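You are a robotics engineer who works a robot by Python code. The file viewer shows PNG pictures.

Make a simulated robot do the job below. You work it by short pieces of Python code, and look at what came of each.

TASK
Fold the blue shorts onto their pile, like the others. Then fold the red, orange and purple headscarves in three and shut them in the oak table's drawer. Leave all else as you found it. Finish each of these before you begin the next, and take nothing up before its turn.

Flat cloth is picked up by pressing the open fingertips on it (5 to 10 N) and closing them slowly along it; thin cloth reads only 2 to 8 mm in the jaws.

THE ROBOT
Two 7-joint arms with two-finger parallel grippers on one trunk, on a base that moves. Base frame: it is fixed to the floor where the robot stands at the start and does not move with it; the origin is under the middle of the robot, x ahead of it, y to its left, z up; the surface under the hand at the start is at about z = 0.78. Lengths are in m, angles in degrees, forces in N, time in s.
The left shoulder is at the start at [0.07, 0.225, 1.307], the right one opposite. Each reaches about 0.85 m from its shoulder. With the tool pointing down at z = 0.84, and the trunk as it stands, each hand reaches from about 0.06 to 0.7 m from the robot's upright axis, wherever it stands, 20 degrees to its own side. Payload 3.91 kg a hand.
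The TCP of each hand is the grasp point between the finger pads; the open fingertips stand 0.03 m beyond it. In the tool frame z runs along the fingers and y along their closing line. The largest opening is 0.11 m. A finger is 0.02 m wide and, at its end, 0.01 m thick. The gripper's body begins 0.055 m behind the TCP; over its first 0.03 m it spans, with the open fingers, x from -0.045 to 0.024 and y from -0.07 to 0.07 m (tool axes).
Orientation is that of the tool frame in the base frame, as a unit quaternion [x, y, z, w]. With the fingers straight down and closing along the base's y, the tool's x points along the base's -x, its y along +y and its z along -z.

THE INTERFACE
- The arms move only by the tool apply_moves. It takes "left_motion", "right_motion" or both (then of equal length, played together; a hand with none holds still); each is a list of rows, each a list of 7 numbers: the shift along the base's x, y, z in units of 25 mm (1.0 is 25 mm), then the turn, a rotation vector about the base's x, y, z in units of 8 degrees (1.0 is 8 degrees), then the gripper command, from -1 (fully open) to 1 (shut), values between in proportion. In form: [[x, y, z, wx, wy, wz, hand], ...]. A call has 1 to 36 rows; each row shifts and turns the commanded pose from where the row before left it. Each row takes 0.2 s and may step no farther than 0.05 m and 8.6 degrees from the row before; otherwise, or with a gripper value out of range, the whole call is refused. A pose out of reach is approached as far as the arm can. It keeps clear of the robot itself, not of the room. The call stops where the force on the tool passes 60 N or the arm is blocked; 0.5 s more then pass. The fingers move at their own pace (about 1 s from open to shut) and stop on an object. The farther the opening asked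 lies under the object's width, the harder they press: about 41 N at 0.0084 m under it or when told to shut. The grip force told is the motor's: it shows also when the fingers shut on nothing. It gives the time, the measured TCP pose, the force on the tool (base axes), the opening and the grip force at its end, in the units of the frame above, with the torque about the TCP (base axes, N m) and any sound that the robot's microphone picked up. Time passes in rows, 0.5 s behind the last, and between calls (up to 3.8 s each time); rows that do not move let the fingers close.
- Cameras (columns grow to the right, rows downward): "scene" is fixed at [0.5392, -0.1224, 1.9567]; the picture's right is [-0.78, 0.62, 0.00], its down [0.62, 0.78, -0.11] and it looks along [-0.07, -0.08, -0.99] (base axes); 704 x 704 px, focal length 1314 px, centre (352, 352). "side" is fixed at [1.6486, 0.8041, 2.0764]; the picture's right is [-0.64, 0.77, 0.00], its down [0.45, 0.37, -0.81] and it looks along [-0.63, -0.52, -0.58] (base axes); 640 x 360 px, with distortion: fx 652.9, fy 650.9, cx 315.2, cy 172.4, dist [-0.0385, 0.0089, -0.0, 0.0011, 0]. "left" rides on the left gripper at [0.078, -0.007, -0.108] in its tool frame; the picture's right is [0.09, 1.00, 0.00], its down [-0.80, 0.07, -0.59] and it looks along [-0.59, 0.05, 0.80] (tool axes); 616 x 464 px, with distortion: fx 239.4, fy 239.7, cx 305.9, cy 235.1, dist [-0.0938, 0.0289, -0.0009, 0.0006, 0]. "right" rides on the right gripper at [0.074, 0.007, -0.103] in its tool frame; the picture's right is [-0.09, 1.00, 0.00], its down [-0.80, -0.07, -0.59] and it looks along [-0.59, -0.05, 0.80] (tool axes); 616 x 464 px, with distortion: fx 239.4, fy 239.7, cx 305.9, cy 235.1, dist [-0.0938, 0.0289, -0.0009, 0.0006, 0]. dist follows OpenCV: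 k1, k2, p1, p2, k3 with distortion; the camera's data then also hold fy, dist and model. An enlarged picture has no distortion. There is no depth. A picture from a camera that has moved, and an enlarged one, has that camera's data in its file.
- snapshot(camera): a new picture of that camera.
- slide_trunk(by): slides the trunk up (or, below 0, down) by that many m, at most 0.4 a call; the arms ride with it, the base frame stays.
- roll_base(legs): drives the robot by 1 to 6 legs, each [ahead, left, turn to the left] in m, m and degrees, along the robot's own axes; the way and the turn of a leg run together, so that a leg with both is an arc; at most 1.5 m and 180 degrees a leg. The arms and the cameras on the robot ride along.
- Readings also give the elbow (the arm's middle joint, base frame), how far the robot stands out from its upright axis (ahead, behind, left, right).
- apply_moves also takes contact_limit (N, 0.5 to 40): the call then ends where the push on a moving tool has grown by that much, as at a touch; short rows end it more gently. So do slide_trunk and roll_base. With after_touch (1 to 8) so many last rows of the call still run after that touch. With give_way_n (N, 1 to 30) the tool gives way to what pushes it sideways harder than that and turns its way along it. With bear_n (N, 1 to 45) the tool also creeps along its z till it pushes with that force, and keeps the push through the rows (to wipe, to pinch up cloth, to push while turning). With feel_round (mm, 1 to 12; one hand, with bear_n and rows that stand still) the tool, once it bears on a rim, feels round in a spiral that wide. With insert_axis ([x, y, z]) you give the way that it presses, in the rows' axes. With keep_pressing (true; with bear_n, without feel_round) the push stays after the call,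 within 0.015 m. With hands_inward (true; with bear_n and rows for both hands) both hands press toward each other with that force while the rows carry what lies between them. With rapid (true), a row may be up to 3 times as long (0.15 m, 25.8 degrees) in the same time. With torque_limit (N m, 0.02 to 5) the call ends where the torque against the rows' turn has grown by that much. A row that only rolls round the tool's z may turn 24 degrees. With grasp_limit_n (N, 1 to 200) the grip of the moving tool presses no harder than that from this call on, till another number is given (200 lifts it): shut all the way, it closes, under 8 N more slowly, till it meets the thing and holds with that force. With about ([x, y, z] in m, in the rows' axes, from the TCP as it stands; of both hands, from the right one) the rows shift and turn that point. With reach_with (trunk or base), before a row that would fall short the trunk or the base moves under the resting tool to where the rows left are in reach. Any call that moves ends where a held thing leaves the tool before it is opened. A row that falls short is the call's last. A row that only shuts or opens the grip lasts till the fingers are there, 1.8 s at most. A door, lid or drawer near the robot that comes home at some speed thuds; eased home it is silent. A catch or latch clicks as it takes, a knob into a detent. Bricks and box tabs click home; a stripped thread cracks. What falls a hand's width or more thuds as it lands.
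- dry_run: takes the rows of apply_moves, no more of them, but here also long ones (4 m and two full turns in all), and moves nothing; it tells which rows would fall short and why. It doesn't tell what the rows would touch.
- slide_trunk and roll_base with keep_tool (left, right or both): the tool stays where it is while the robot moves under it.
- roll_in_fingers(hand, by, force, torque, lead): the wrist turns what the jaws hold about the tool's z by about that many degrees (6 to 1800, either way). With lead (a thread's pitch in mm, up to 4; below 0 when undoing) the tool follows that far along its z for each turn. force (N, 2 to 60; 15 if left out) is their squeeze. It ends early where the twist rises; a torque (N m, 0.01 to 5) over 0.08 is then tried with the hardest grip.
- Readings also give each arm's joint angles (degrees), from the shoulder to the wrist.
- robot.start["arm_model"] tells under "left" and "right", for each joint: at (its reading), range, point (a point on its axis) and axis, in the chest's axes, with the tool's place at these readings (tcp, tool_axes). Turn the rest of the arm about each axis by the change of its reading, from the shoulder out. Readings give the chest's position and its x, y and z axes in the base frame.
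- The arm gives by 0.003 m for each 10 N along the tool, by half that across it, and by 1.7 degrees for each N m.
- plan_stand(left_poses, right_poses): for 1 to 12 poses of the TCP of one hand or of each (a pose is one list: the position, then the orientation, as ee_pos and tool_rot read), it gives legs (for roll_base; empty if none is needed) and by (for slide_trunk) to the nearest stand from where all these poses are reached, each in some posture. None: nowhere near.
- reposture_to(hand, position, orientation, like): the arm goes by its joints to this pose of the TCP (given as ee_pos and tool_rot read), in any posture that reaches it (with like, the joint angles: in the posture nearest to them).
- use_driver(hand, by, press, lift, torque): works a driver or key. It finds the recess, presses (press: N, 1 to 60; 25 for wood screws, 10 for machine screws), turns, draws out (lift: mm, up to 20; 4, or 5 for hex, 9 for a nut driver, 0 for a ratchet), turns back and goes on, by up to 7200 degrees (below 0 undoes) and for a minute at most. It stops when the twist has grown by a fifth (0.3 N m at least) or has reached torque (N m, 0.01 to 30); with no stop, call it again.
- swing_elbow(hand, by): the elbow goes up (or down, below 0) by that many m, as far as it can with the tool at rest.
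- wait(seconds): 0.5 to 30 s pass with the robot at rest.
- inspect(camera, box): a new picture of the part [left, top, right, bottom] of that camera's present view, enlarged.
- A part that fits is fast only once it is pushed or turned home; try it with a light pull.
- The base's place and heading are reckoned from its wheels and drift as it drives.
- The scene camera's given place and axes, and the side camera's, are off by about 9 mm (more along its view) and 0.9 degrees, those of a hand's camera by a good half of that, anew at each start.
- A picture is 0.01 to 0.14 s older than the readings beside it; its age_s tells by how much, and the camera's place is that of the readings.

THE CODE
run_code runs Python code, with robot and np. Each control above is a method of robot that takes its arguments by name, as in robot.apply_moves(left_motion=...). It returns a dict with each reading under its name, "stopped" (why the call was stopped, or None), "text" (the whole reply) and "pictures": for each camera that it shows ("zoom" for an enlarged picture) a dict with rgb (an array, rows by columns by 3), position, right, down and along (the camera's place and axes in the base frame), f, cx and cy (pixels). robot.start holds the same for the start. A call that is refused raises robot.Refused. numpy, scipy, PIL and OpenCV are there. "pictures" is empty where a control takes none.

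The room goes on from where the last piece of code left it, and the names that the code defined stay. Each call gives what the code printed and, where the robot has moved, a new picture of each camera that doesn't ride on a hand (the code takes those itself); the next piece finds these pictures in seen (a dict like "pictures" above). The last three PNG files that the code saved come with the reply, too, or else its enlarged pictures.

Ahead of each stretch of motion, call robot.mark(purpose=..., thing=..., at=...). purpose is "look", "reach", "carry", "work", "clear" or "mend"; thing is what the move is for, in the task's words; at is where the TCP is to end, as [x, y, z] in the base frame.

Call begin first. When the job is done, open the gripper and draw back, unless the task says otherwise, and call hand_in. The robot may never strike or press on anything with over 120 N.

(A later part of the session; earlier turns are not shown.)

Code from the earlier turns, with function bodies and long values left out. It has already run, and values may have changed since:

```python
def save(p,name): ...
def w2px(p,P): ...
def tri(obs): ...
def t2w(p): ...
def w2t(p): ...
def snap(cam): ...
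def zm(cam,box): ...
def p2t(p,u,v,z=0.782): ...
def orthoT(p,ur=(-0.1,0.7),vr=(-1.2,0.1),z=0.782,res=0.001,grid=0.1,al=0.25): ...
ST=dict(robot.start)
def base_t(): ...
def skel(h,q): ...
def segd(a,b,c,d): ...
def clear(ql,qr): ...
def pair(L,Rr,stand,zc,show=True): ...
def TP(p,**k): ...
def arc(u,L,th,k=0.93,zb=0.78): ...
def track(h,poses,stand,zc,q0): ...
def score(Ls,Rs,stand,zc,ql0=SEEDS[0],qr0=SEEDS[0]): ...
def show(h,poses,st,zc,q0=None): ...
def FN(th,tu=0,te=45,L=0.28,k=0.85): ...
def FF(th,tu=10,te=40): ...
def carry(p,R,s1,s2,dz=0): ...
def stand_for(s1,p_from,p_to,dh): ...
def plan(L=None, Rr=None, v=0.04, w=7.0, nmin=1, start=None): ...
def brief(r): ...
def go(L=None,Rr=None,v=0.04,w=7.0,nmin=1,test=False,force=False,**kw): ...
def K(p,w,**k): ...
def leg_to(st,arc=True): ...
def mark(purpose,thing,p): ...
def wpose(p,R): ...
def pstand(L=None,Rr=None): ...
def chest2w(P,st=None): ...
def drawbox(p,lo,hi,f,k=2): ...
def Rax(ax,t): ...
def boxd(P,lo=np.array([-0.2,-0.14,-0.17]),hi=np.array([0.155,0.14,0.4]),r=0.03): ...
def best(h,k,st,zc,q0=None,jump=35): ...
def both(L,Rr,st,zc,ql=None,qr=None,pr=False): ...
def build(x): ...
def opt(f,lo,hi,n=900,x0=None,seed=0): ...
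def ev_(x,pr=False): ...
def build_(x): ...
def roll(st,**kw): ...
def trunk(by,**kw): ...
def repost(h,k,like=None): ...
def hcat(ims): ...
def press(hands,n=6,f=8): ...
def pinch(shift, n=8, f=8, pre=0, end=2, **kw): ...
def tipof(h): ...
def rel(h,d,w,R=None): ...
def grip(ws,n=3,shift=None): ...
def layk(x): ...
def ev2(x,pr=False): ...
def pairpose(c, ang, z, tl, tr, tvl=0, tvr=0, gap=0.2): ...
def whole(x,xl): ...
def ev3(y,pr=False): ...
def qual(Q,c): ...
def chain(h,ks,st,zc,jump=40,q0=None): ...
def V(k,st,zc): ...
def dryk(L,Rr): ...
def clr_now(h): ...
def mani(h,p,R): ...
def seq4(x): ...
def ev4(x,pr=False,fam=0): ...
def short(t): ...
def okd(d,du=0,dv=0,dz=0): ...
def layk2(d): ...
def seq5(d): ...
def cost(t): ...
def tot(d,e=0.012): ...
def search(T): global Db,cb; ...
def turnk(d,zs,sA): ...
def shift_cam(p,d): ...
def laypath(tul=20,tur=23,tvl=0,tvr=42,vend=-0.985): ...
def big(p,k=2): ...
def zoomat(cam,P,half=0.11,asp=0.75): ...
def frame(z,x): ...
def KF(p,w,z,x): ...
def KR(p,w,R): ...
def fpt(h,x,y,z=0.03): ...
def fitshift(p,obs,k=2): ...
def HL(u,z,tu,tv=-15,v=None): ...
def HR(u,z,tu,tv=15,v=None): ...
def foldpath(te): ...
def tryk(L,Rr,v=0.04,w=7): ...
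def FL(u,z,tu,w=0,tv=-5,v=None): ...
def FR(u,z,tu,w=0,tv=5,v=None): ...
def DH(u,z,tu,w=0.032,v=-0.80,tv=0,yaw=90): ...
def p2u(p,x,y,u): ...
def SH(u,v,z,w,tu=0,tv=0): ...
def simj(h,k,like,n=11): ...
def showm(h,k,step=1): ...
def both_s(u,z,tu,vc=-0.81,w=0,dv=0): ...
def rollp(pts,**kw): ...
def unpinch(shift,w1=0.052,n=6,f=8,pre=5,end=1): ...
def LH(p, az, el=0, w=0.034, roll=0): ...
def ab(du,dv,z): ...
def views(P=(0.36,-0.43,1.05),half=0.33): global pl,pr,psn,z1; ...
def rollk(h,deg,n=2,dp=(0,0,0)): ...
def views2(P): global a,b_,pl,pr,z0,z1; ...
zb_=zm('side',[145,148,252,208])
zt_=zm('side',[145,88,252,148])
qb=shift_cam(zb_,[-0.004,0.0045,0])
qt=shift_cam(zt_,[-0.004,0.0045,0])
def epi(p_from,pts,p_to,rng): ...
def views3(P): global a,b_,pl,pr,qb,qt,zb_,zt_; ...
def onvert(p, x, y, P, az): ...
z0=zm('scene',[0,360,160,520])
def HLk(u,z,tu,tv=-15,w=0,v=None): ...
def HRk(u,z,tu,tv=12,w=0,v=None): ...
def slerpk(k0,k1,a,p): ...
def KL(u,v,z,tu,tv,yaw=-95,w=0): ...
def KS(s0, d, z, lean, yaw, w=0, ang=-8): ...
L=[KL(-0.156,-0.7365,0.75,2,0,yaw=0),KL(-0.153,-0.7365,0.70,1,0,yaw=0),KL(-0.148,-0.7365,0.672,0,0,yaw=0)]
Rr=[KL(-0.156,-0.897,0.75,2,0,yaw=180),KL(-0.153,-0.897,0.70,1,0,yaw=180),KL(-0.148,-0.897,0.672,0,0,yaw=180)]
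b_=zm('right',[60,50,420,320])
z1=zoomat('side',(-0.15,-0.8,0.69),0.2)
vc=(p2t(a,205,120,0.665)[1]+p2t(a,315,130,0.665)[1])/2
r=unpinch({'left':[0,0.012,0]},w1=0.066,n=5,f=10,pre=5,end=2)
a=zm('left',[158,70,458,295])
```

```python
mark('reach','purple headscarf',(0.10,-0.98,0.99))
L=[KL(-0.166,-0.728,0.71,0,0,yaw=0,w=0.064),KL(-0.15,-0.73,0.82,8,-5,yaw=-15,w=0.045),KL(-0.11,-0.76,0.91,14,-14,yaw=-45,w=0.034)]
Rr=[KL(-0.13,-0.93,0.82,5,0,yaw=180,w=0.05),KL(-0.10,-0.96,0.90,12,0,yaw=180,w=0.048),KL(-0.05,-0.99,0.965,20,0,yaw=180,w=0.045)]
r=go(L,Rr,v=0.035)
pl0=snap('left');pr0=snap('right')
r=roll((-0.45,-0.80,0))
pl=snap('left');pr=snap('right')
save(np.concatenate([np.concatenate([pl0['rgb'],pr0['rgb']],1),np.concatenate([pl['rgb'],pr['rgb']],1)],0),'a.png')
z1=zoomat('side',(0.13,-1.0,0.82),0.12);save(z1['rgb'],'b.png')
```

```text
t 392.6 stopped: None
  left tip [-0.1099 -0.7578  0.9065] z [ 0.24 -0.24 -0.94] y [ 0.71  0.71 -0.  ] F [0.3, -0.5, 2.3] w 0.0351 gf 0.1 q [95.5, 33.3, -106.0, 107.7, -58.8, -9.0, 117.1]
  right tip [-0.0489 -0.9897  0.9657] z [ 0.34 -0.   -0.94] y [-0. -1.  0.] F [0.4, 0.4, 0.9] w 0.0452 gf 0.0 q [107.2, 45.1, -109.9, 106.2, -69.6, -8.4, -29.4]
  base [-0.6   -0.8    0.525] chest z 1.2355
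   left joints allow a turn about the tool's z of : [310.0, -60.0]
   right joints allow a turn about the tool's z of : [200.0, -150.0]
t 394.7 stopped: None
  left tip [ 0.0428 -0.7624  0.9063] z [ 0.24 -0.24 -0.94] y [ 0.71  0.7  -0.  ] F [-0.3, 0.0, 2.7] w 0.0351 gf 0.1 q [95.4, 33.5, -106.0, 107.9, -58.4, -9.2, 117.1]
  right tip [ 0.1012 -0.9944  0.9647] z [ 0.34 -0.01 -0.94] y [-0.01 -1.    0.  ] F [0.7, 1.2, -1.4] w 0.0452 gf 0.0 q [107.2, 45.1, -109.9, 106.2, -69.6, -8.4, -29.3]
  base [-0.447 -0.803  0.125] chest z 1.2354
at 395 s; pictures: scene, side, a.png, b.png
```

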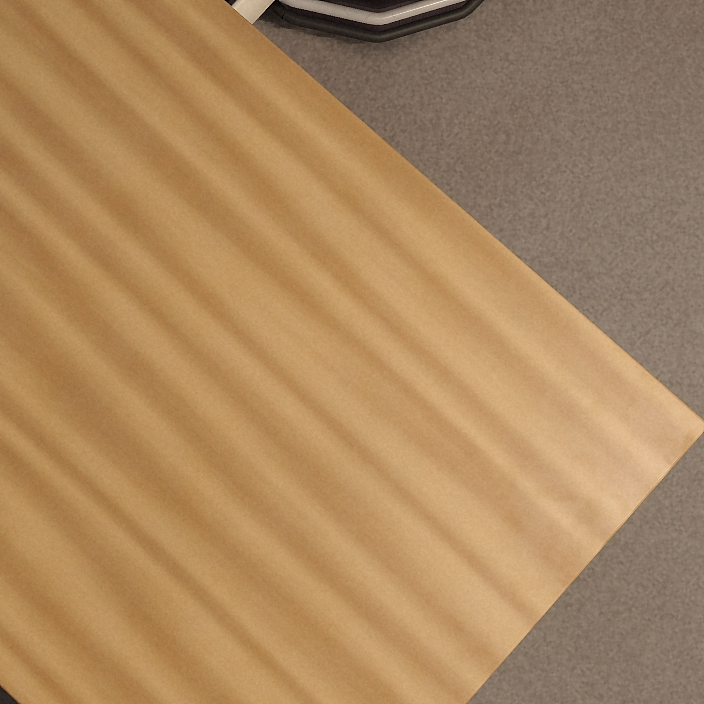

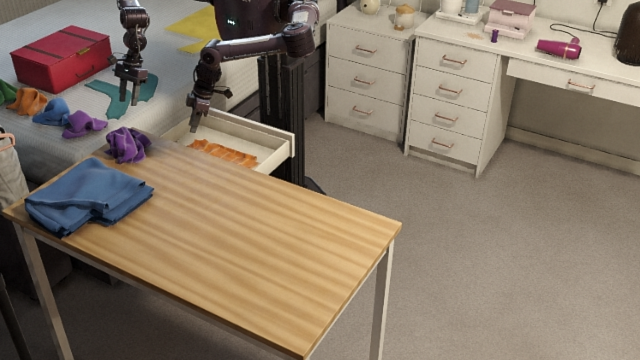

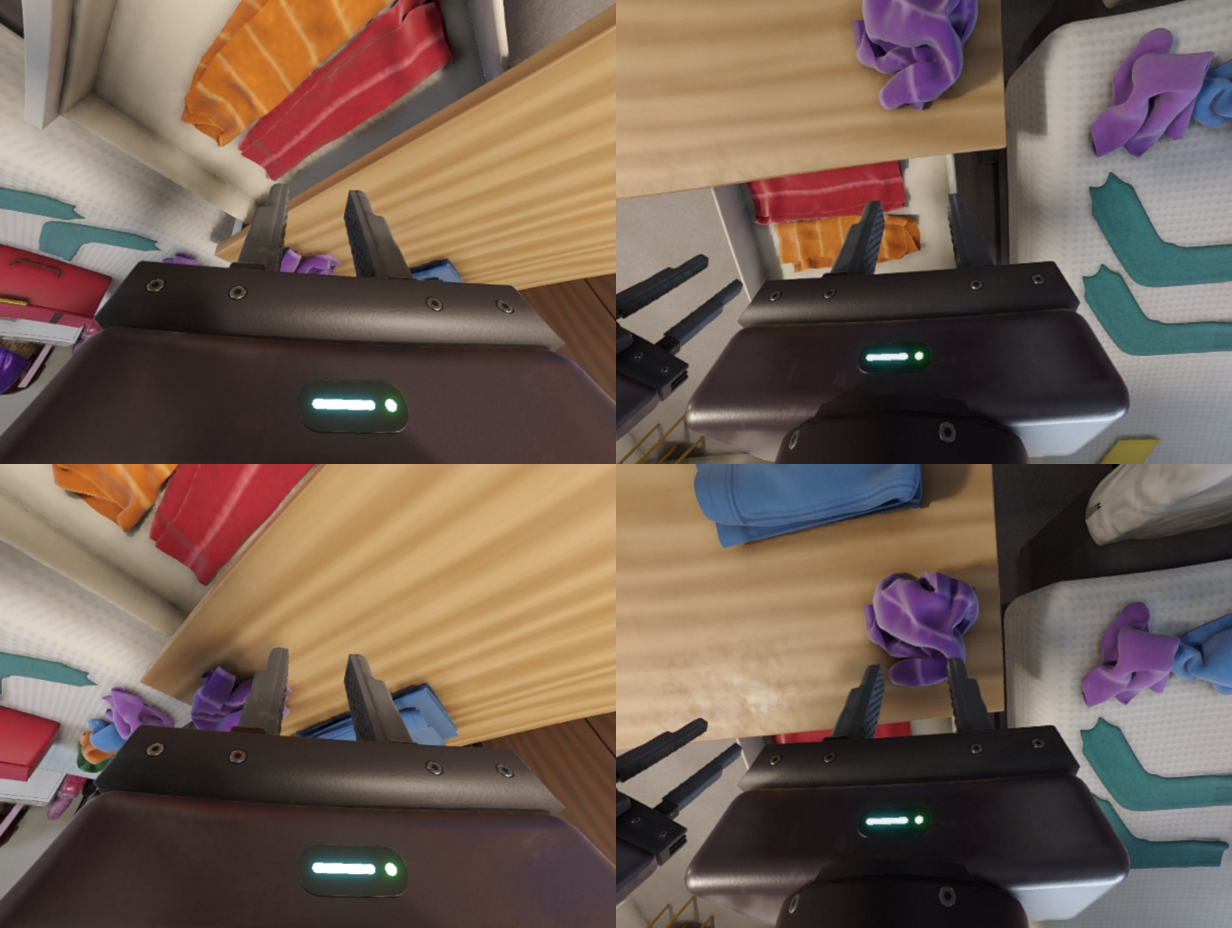

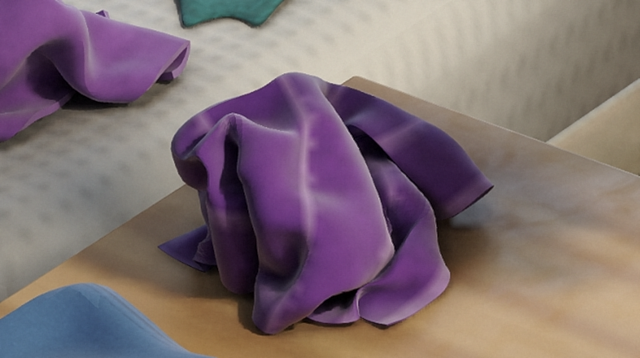

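```python
b_=zm('right',[225,95,385,230]);a=zm('left',[180,190,310,275])
save(b_['rgb'],'a.png');save(a['rgb'],'b.png')
z1=zoomat('side',(0.14,-1.0,0.81),0.095);save(z1['rgb'],'c.png')
```

```text
at 395 s; pictures: a.png, b.png, c.png
```

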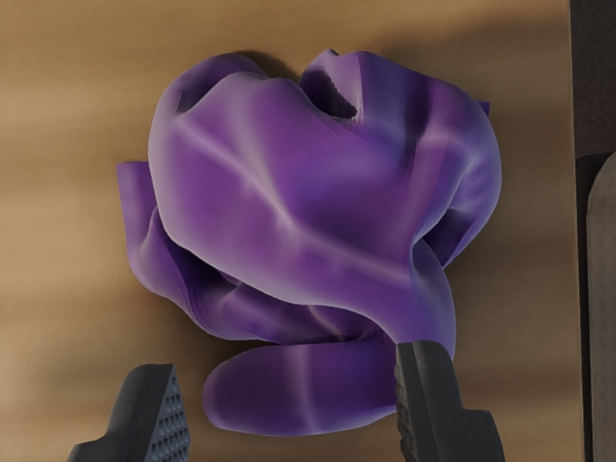

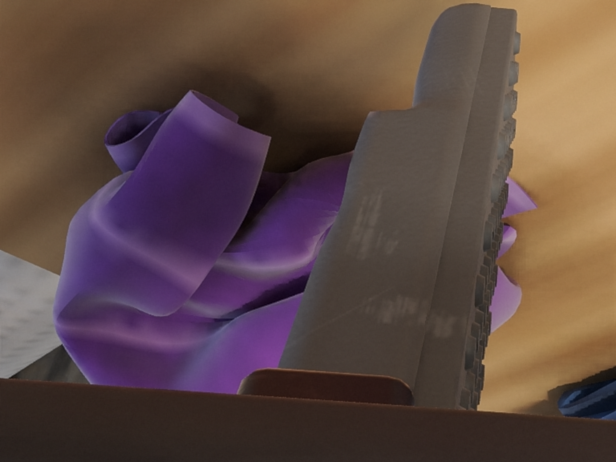

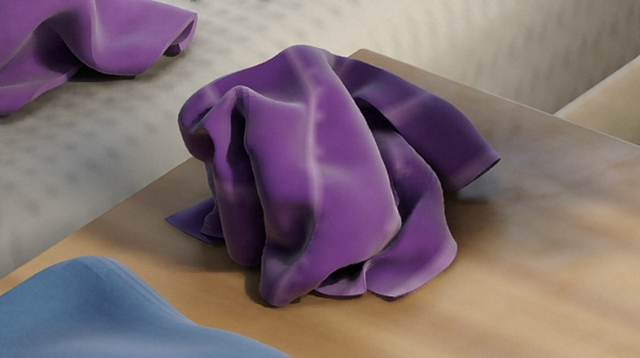

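```python
X,e=tri([(a,536,208),(b_,118,165)]);C2=w2t(X);print('C2',C2.round(4),e)
d=C2-p2t(z1,392,298,C2[2]);print('side shift',d.round(4));q=shift_cam(z1,d)
for nm,o in (('corner',[(a,271,138),(q,458,190)]),('fold',[(a,192,90),(q,498,158)]),('corner lr',[(a,271,138),(b_,218,366)]),('fold lr',[(a,192,90),(b_,212,422)])):
    X,e=tri(o);print(nm,w2t(X).round(4),e)
pts=[(271,138),(192,90),(250,205),(215,262),(175,310)]
save(epi(a,pts,b_,np.arange(0.2,0.55,0.002)),'a.png');save(epi(a,pts,q,np.arange(0.2,0.55,0.002)),'b.png')
save(orthoT(b_,(0.02,0.25),(-1.12,-0.88),0.784,0.0004,0.02),'c.png')
```

```text
C2 [ 0.1738 -0.9193  0.7828] [array([-2.1, -0.8]), array([-1.4, -1.5])]
side shift [-0.      0.0075  0.    ]
corner [ 0.0884 -0.9508  0.7901] [array([ 0.9, -1.5]), array([-0.5, -0.8])]
fold [ 0.0588 -0.9482  0.7934] [array([-0.9,  1.4]), array([0.6, 0.9])]
corner lr [ 0.0878 -0.9511  0.7908] [array([-1.4, -0.3]), array([-0.6, -0.8])]
fold lr [ 0.0612 -0.9468  0.7928] [array([9.4, 1.9]), array([3.3, 5.1])]
at 395 s; pictures: a.png, b.png, c.png
```

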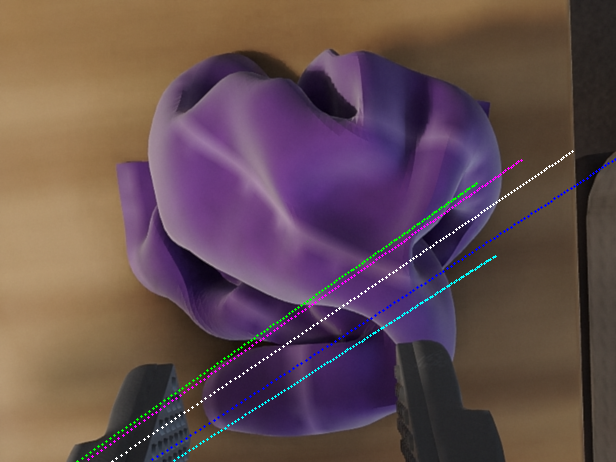

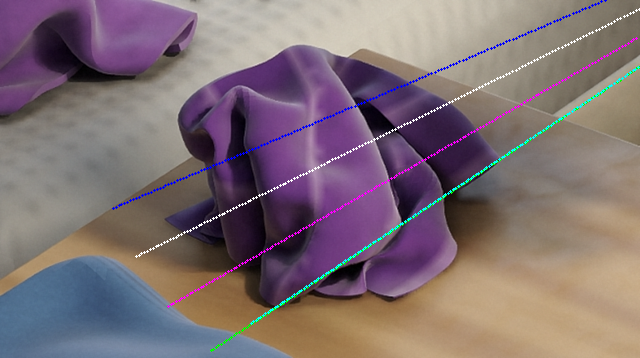

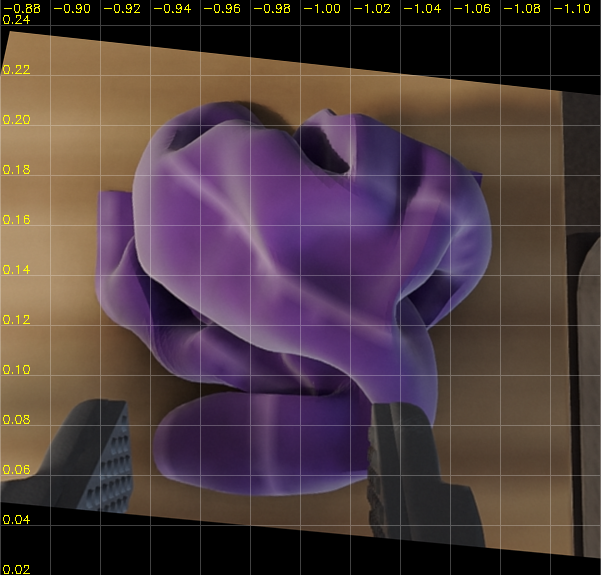

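```python
mark('reach','purple headscarf',(0.075,-0.955,0.885))
L=[LH([0.02,-0.72,0.91],-45,62),LH([0.0,-0.68,0.91],-45,50)]
Rr=[KL(0.085,-0.97,0.92,10,0,yaw=228,w=0.042),KL(0.078,-0.953,0.852,0,0,yaw=270,w=0.04)]
r=go(L,Rr,v=0.03,w=7.5)
b2=zm('right',[198,80,398,230]);save(b2['rgb'],'a.png')
z1=zoomat('side',(0.10,-0.97,0.82),0.095);save(z1['rgb'],'b.png')
a=zoomat('left',(0.08,-0.96,0.81),0.08);save(a['rgb'],'c.png')
```

```text
t 398.2 stopped: None
  left tip [-0.0011 -0.6796  0.911 ] z [ 0.46 -0.46 -0.76] y [0.71 0.71 0.  ] F [3.1, -1.4, 2.9] w 0.0351 gf 0.0 q [87.2, 70.9, -111.0, 130.5, -29.8, -20.2, 88.6]
  right tip [ 0.0769 -0.9516  0.8525] z [ 0.  0. -1.] y [1. 0. 0.] F [0.7, 1.2, 0.1] w 0.0421 gf 0.0 q [100.9, 25.6, -124.0, 86.2, -61.2, 11.6, -119.4]
  base [-0.447 -0.803  0.025] chest z 1.236
   left joints allow a turn about the tool's z of : [270.0, -80.0]
   right joints allow a turn about the tool's z of : [300.0, -60.0]
at 398 s; pictures: scene, side, a.png, b.png, c.png
```

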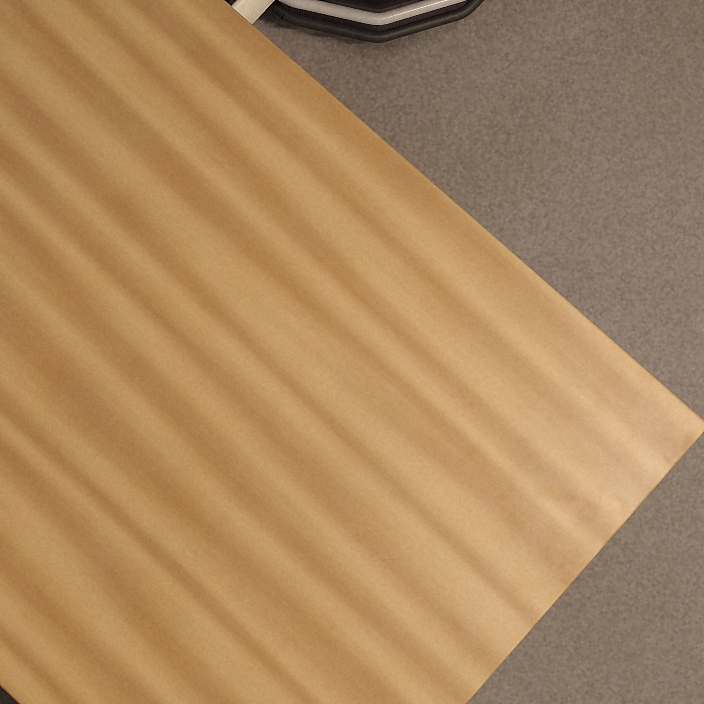

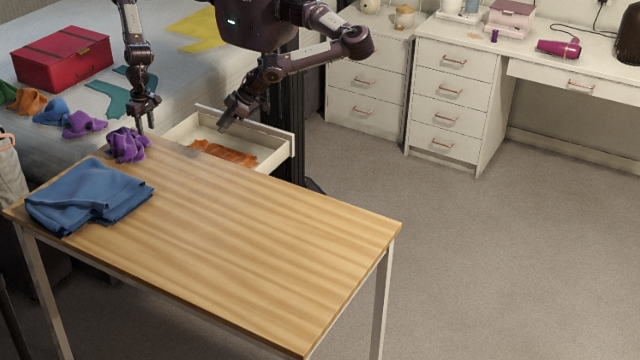

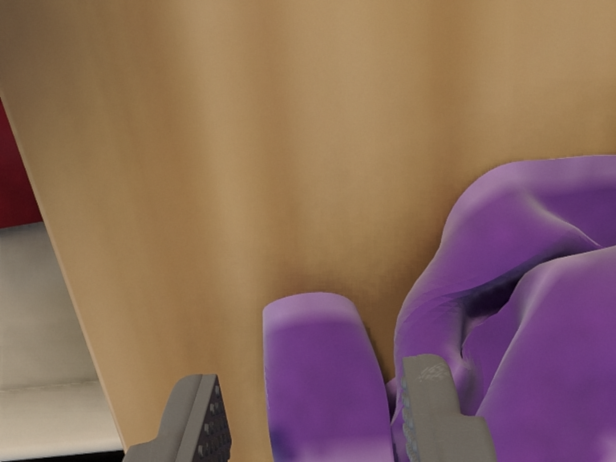

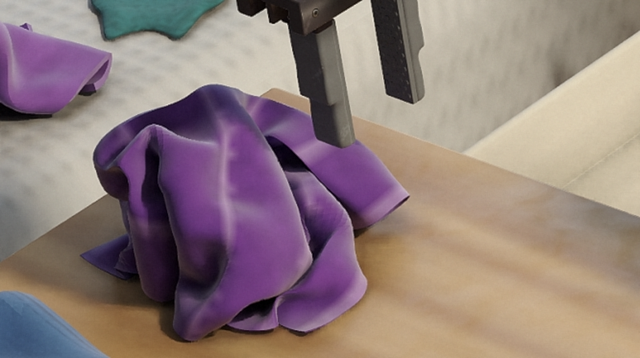

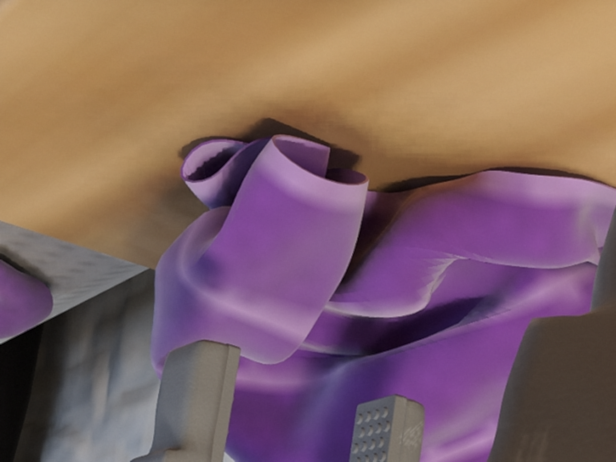

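```python
mark('reach','purple headscarf',(0.147,-0.928,0.86))
r=go(None,[KL(0.12,-0.925,0.848,0,-3,yaw=275,w=0.045),KL(0.146,-0.922,0.825,0,-5,yaw=280,w=0.045)],v=0.02)
b2=zm('right',[198,100,398,250]);save(b2['rgb'],'a.png')
z1=zoomat('side',(0.15,-0.95,0.81),0.07);save(z1['rgb'],'b.png')
save(orthoT(b2,(0.08,0.22),(-1.0,-0.88),0.784,0.0002,0.02),'c.png')
```

```text
t 400.5 stopped: None
  left tip [-0.001  -0.6792  0.9108] z [ 0.46 -0.46 -0.76] y [0.71 0.71 0.  ] F [1.4, -1.9, 1.3] w 0.0351 gf 0.1 q [87.1, 70.8, -111.0, 130.5, -29.8, -20.3, 88.6]
  right tip [ 0.1456 -0.9229  0.8255] z [ 0.   -0.09 -1.  ] y [ 0.99  0.17 -0.01] F [-0.6, 1.7, -0.5] w 0.0452 gf 0.1 q [93.8, 6.4, -128.0, 57.2, -63.2, 19.5, -135.6]
  base [-0.447 -0.803  0.025] chest z 1.2362
   right joints allow a turn about the tool's z of : [320.0, -50.0]
at 401 s; pictures: scene, side, a.png, b.png, c.png
```

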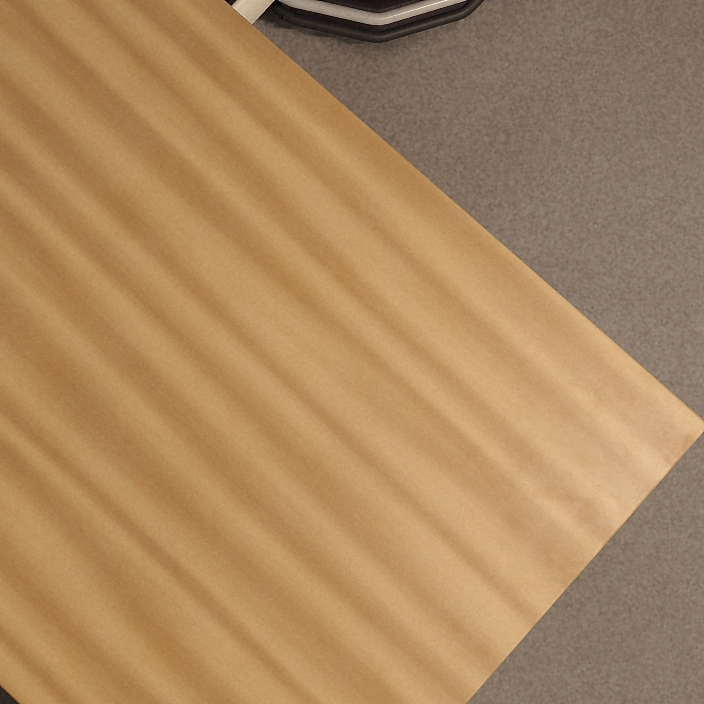

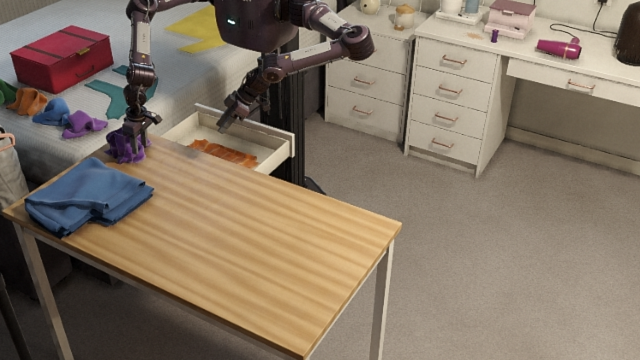

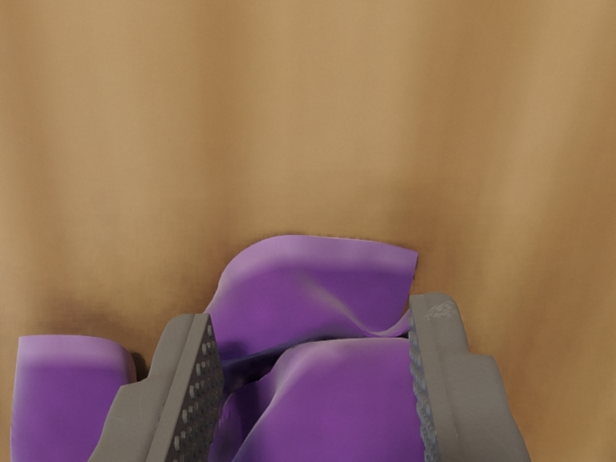

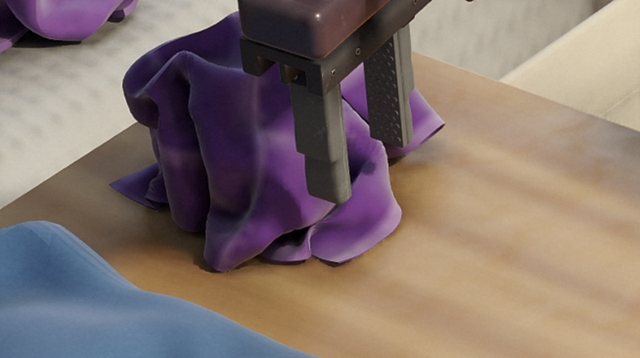

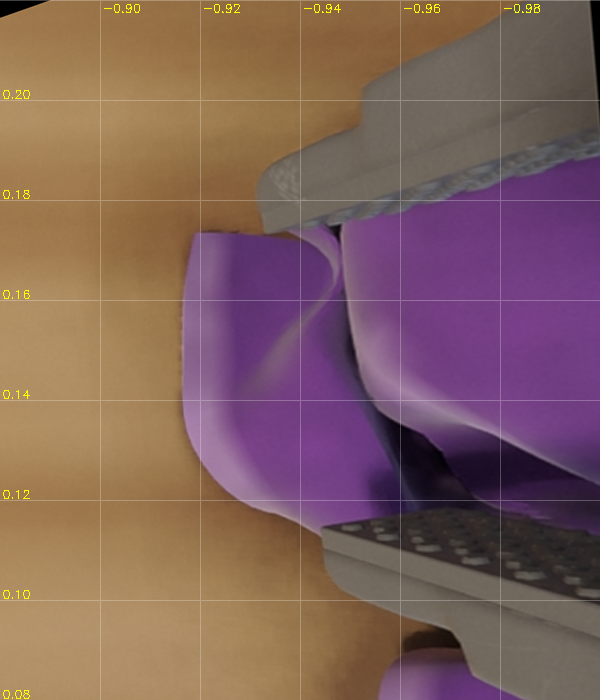

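```python
mark('reach','purple headscarf',(0.136,-0.932,0.812))
r=go(None,[KL(0.1455,-0.928,0.805,0,-5,yaw=281,w=0.042),KL(0.1455,-0.9315,0.7865,0,-3,yaw=281,w=0.042)],v=0.015)
if r is not None:
    r=pinch({'right':[-0.008,-0.0015,0]},n=8,pre=4,end=3,f=9)
b2=zm('right',[198,120,398,270]);save(b2['rgb'],'a.png')
z1=zoomat('side',(0.15,-0.95,0.81),0.07);save(z1['rgb'],'b.png')
```

```text
t 401.8 stopped: None
  left tip [-0.0016 -0.679   0.911 ] z [ 0.46 -0.46 -0.76] y [0.71 0.71 0.  ] F [1.1, -1.1, 2.3] w 0.0351 gf 0.1 q [87.1, 70.8, -111.1, 130.3, -29.7, -20.2, 88.5]
  right tip [ 0.1446 -0.9315  0.7898] z [-0.01 -0.06 -1.  ] y [ 0.98  0.19 -0.02] F [-0.2, -0.6, 8.7] w 0.0424 gf 1.2 q [89.4, 6.7, -129.5, 53.4, -59.0, 20.1, -138.3]
  base [-0.447 -0.803  0.025] chest z 1.2364
   right joints allow a turn about the tool's z of : [350.0, -40.0]
t 405.2 stopped: None
  left tip [-0.0011 -0.6787  0.9106] z [ 0.46 -0.46 -0.76] y [0.71 0.71 0.  ] F [-0.1, -2.1, 3.2] w 0.0351 gf 0.0 q [87.1, 70.8, -111.0, 130.3, -29.7, -20.2, 88.5]
  right tip [ 0.1394 -0.9333  0.7816] z [ 0.   -0.05 -1.  ] y [ 0.98  0.19 -0.01] F [0.2, 2.7, 9.3] w 0.0023 gf 8.5 q [89.0, 8.2, -129.1, 55.8, -57.7, 18.1, -137.5]
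  base [-0.447 -0.803  0.025] chest z 1.2363
   left_mean force : [-0.03, -2.08, 3.25]
   right_mean force : [0.62, 2.51, 9.05]
   right joints allow a turn about the tool's z of : [340.0, -40.0]
at 406 s; pictures: scene, side, a.png, b.png
```

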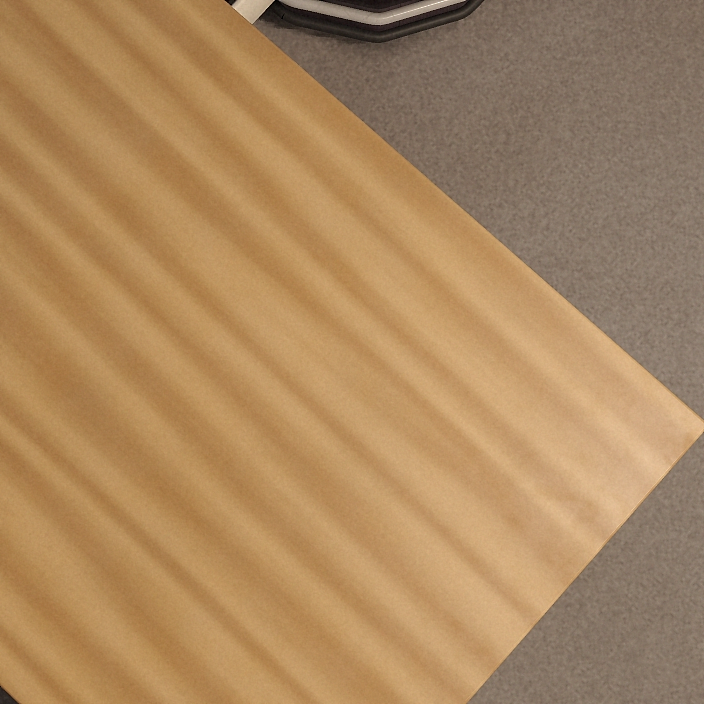

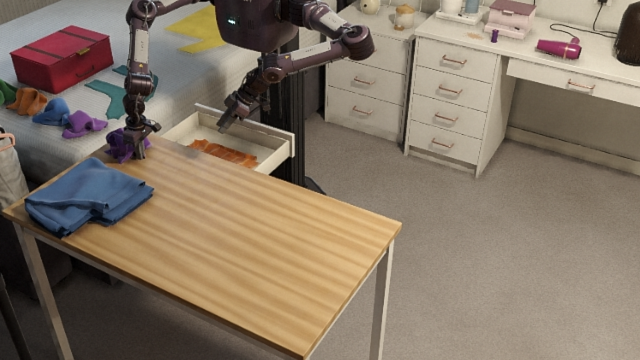

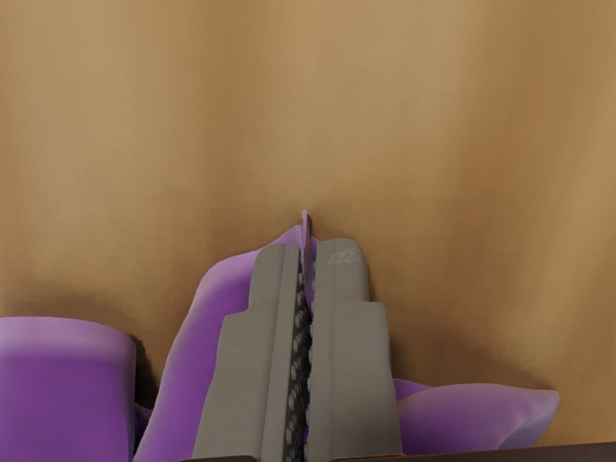

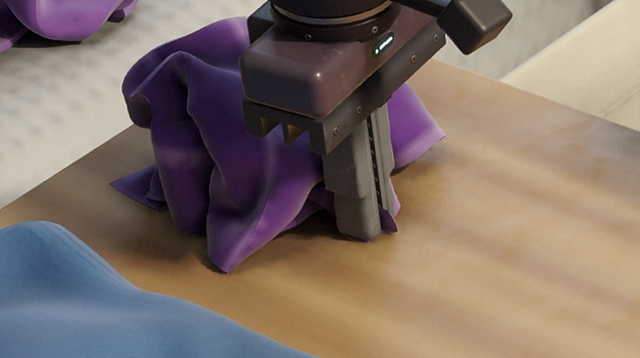

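```python
b=base_t()
def ab(du,dv,z): return [b[0]+du,b[1]+dv,z]
print(ST['right_finger_force'])
for zt,tu_,tv_ in ((1.25,32,27),(1.25,42,32),(1.22,36,30)):
    Rk=[K([0.135,-0.895,0.84],0,yaw=275,tu=4,tv=2),K([0.12,-0.875,1.0],0,yaw=255,tu=tu_*0.5,tv=tv_*0.5),K(ab(0.55,-0.07,zt),0,yaw=230,tu=tu_,tv=tv_)]
    Lk=[LH([-0.002,-0.682,0.92],-45,45),LH([0.0,-0.69,0.95],-47,28),LH(ab(0.46,0.09,zt-0.245),-50,5)]
    Lk2=[LH(ab(0.565,-0.025,zt-0.23),-35,3),K(ab(0.60,0.07,1.06),0,yaw=-65,tu=55,tv=-30),K(ab(0.64,0.13,1.12),0,yaw=-90,tu=40,tv=-20)]
    Rk2=[Rk[-1],K(ab(0.6,-0.10,1.19),0,yaw=222,tu=48,tv=20),K(ab(0.64,-0.13,1.12),0,yaw=215,tu=56,tv=12)]
    print(zt,tu_,tryk(Lk,Rk)[:300],'|',tryk(Lk+Lk2,Rk+Rk2,v=0.048,w=8.3)[:300])
```

```text
8.5
1.25 32 every row is in reach | every row is in reach
1.25 42 every row is in reach | every row is in reach
1.22 36 every row is in reach | every row is in reach
at 406 s; pictures: scene, side
```

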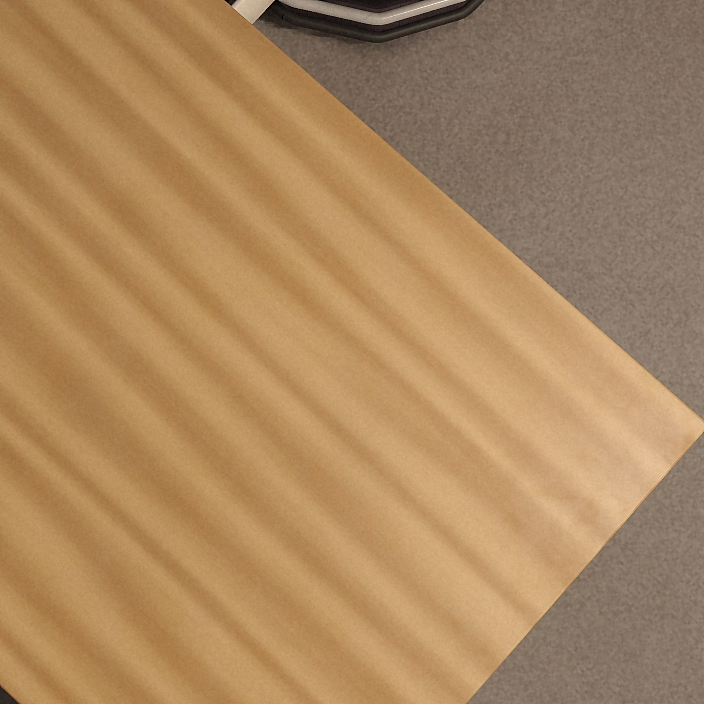

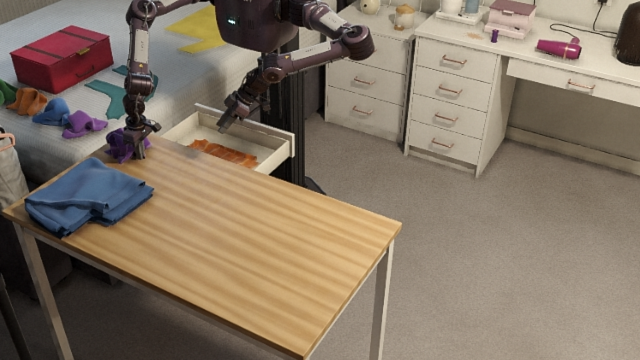

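```python
zt,tu_,tv_=1.26,32,27
mark('carry','purple headscarf',(0.35,-0.44,1.28))
Rk=[K([0.135,-0.895,0.84],0,yaw=275,tu=4,tv=2),K([0.12,-0.875,1.0],0,yaw=255,tu=tu_*0.5,tv=tv_*0.5),K(ab(0.55,-0.07,zt),0,yaw=230,tu=tu_,tv=tv_)]
Lk=[LH([-0.002,-0.682,0.92],-45,45),LH([0.0,-0.69,0.95],-47,28),LH(ab(0.46,0.09,zt-0.245),-50,5)]
r=go(Lk,Rk,v=0.03)
pl=snap('left');pr=snap('right')
save(np.concatenate([pl['rgb'],pr['rgb']],1),'a.png')
z1=zoomat('side',(0.11,-0.87,1.05),0.4);save(z1['rgb'],'b.png')
```

```text
t 409.8 stopped: None
  left tip [ 0.0138 -0.7136  1.0146] z [ 0.64 -0.76 -0.09] y [ 0.77  0.64 -0.01] F [-1.7, -2.5, 3.6] w 0.0351 gf 0.0 q [73.8, 77.5, -120.1, 129.3, 28.3, 3.7, 59.5]
  right tip [ 0.1018 -0.8736  1.256 ] z [ 0.51  0.43 -0.75] y [ 0.73 -0.67  0.12] F [-0.4, 2.4, 0.2] w 0.0023 gf 8.4 q [124.9, 45.3, -87.3, 104.1, -70.6, 13.7, -70.5]
  base [-0.447 -0.803  0.025] chest z 1.2356
   left joints allow a turn about the tool's z of : [230.0, -110.0]
   right joints allow a turn about the tool's z of : [240.0, -110.0]
at 412 s; pictures: scene, side, a.png, b.png
```

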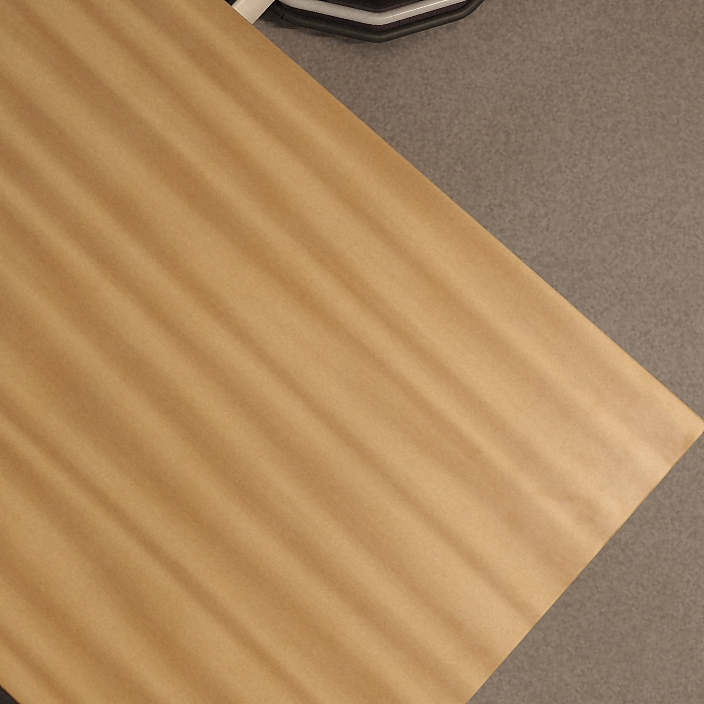

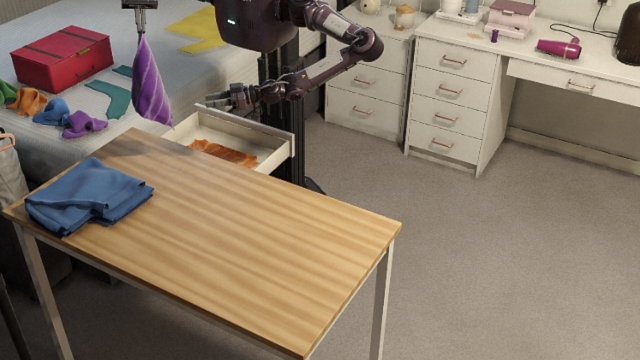

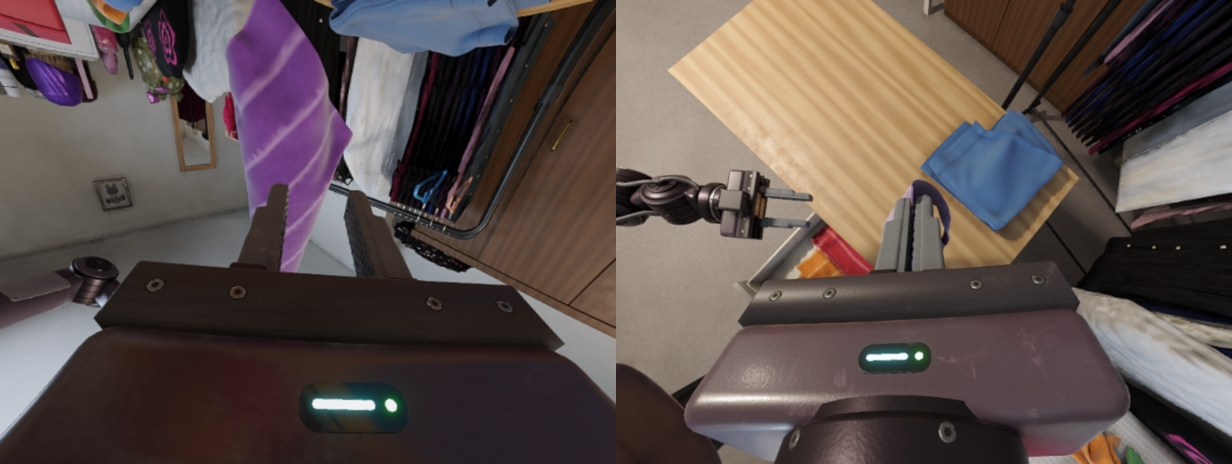

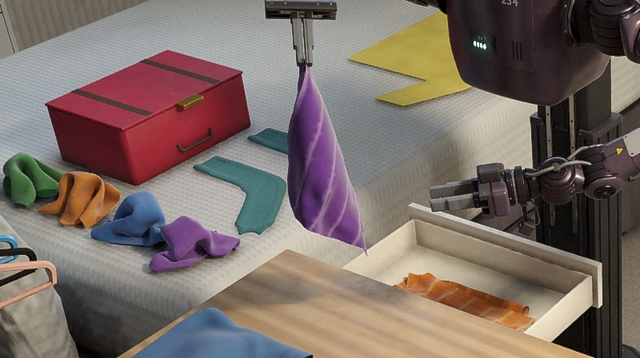

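```python
mark('carry','purple headscarf',(0.35,-0.44,1.28))
r=rollp([(-0.44,-0.42,0),(-0.185,-0.36,0)])
def views4(P):
    global pl,pr,zt_,zb_,a,b_,qb,qt,z0
    ps_=snap('side');x,y=w2px(ps_,t2w(P))
    zt_=zm('side',[x-53,y-85,x+54,y-25]);zb_=zm('side',[x-53,y-25,x+54,y+35])
    qb=shift_cam(zb_,[-0.004,0.0045,0]);qt=shift_cam(zt_,[-0.004,0.0045,0])
    save(np.concatenate([zt_['rgb'],zb_['rgb']],0),'a.png')
    a=zoomat('left',P,0.15);b_=zoomat('right',P,0.14)
    save(np.concatenate([a['rgb'],b_['rgb']],1),'b.png')
views4((0.365,-0.43,1.0))
```

```text
t 418.0 stopped: None
  left tip [ 0.2795 -0.2695  1.0149] z [ 0.63 -0.77 -0.09] y [ 0.77  0.64 -0.  ] F [-1.7, -1.4, 2.7] w 0.0351 gf 0.1 q [73.6, 77.5, -120.2, 129.3, 28.8, 3.9, 59.2]
  right tip [ 0.3671 -0.4294  1.2559] z [ 0.51  0.43 -0.74] y [ 0.73 -0.67  0.11] F [1.0, 2.2, -0.9] w 0.0023 gf 8.2 q [124.8, 45.4, -87.3, 104.2, -70.5, 13.7, -70.4]
  base [-0.18  -0.357 -0.375] chest z 1.2356
at 422 s; pictures: scene, side, a.png, b.png
```

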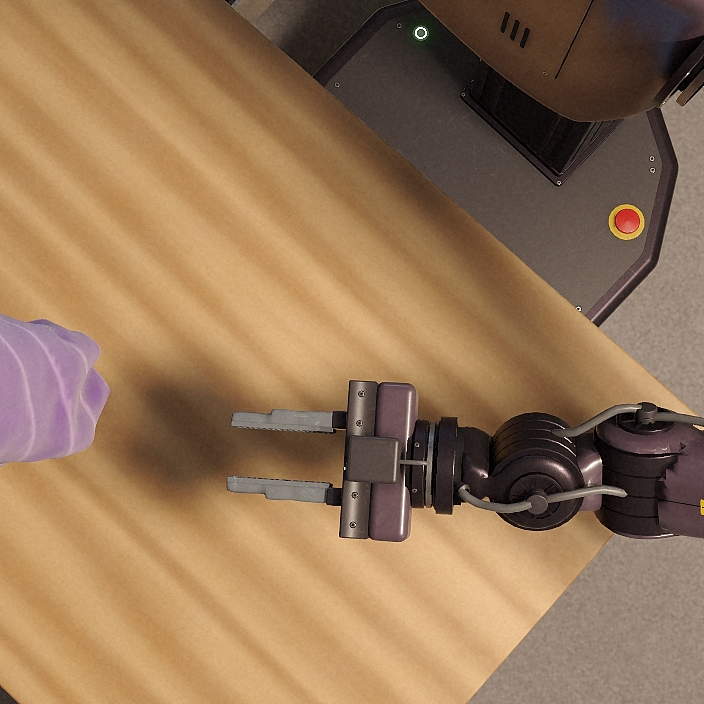

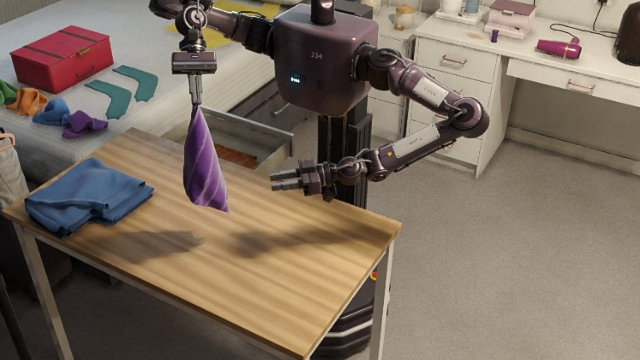

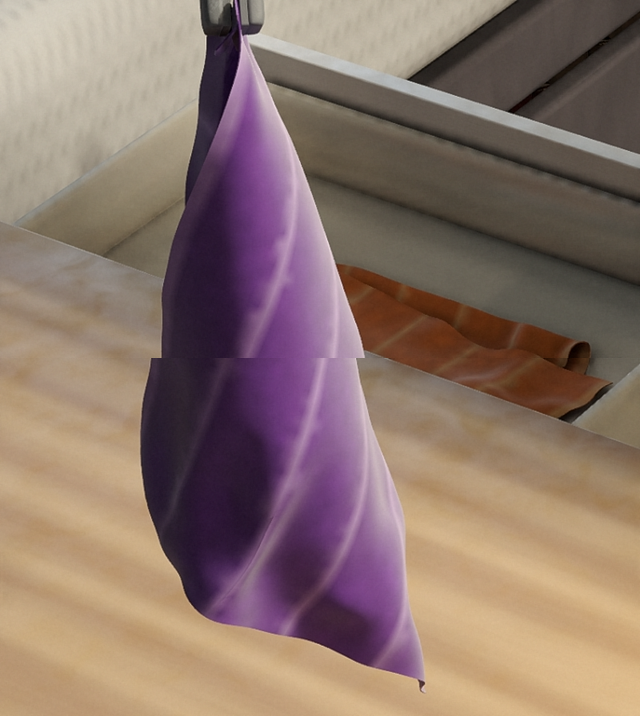

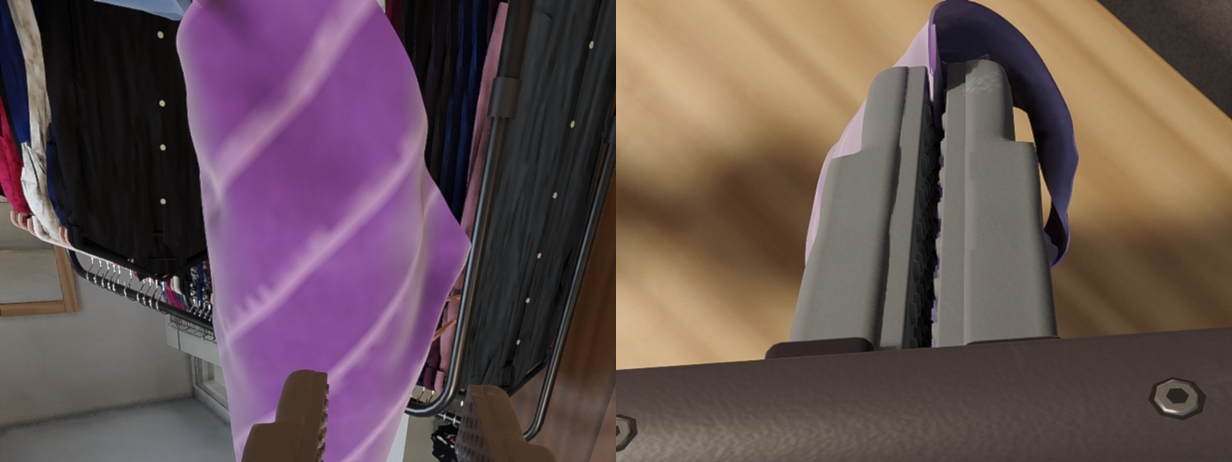

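```python
mark('reach','purple headscarf',(0.24,-0.30,1.01))
r=go([LH([0.262,-0.30,1.005],-50,5)],rollk('right',-70,n=1),w=7)
views4((0.355,-0.44,1.0))
z0=zm('scene',[0,260,220,480]);save(z0['rgb'],'c.png')
```

```text
t 425.8 stopped: None
  left tip [ 0.2626 -0.2999  1.0051] z [ 0.64 -0.76 -0.09] y [0.76 0.65 0.  ] F [0.5, -0.8, 4.8] w 0.0351 gf 0.0 q [69.4, 72.0, -120.6, 130.9, 33.6, -1.6, 54.0]
  right tip [ 0.3671 -0.4297  1.2558] z [ 0.51  0.43 -0.75] y [-0.18 -0.8  -0.58] F [-0.9, 1.6, -0.4] w 0.0023 gf 8.2 q [121.2, 45.0, -82.6, 103.5, -73.5, 12.2, -1.5]
  base [-0.18  -0.357 -0.375] chest z 1.2355
   left joints allow a turn about the tool's z of : [230.0, -120.0]
   right joints allow a turn about the tool's z of : [170.0, -180.0]
at 429 s; pictures: scene, side, a.png, b.png, c.png
```

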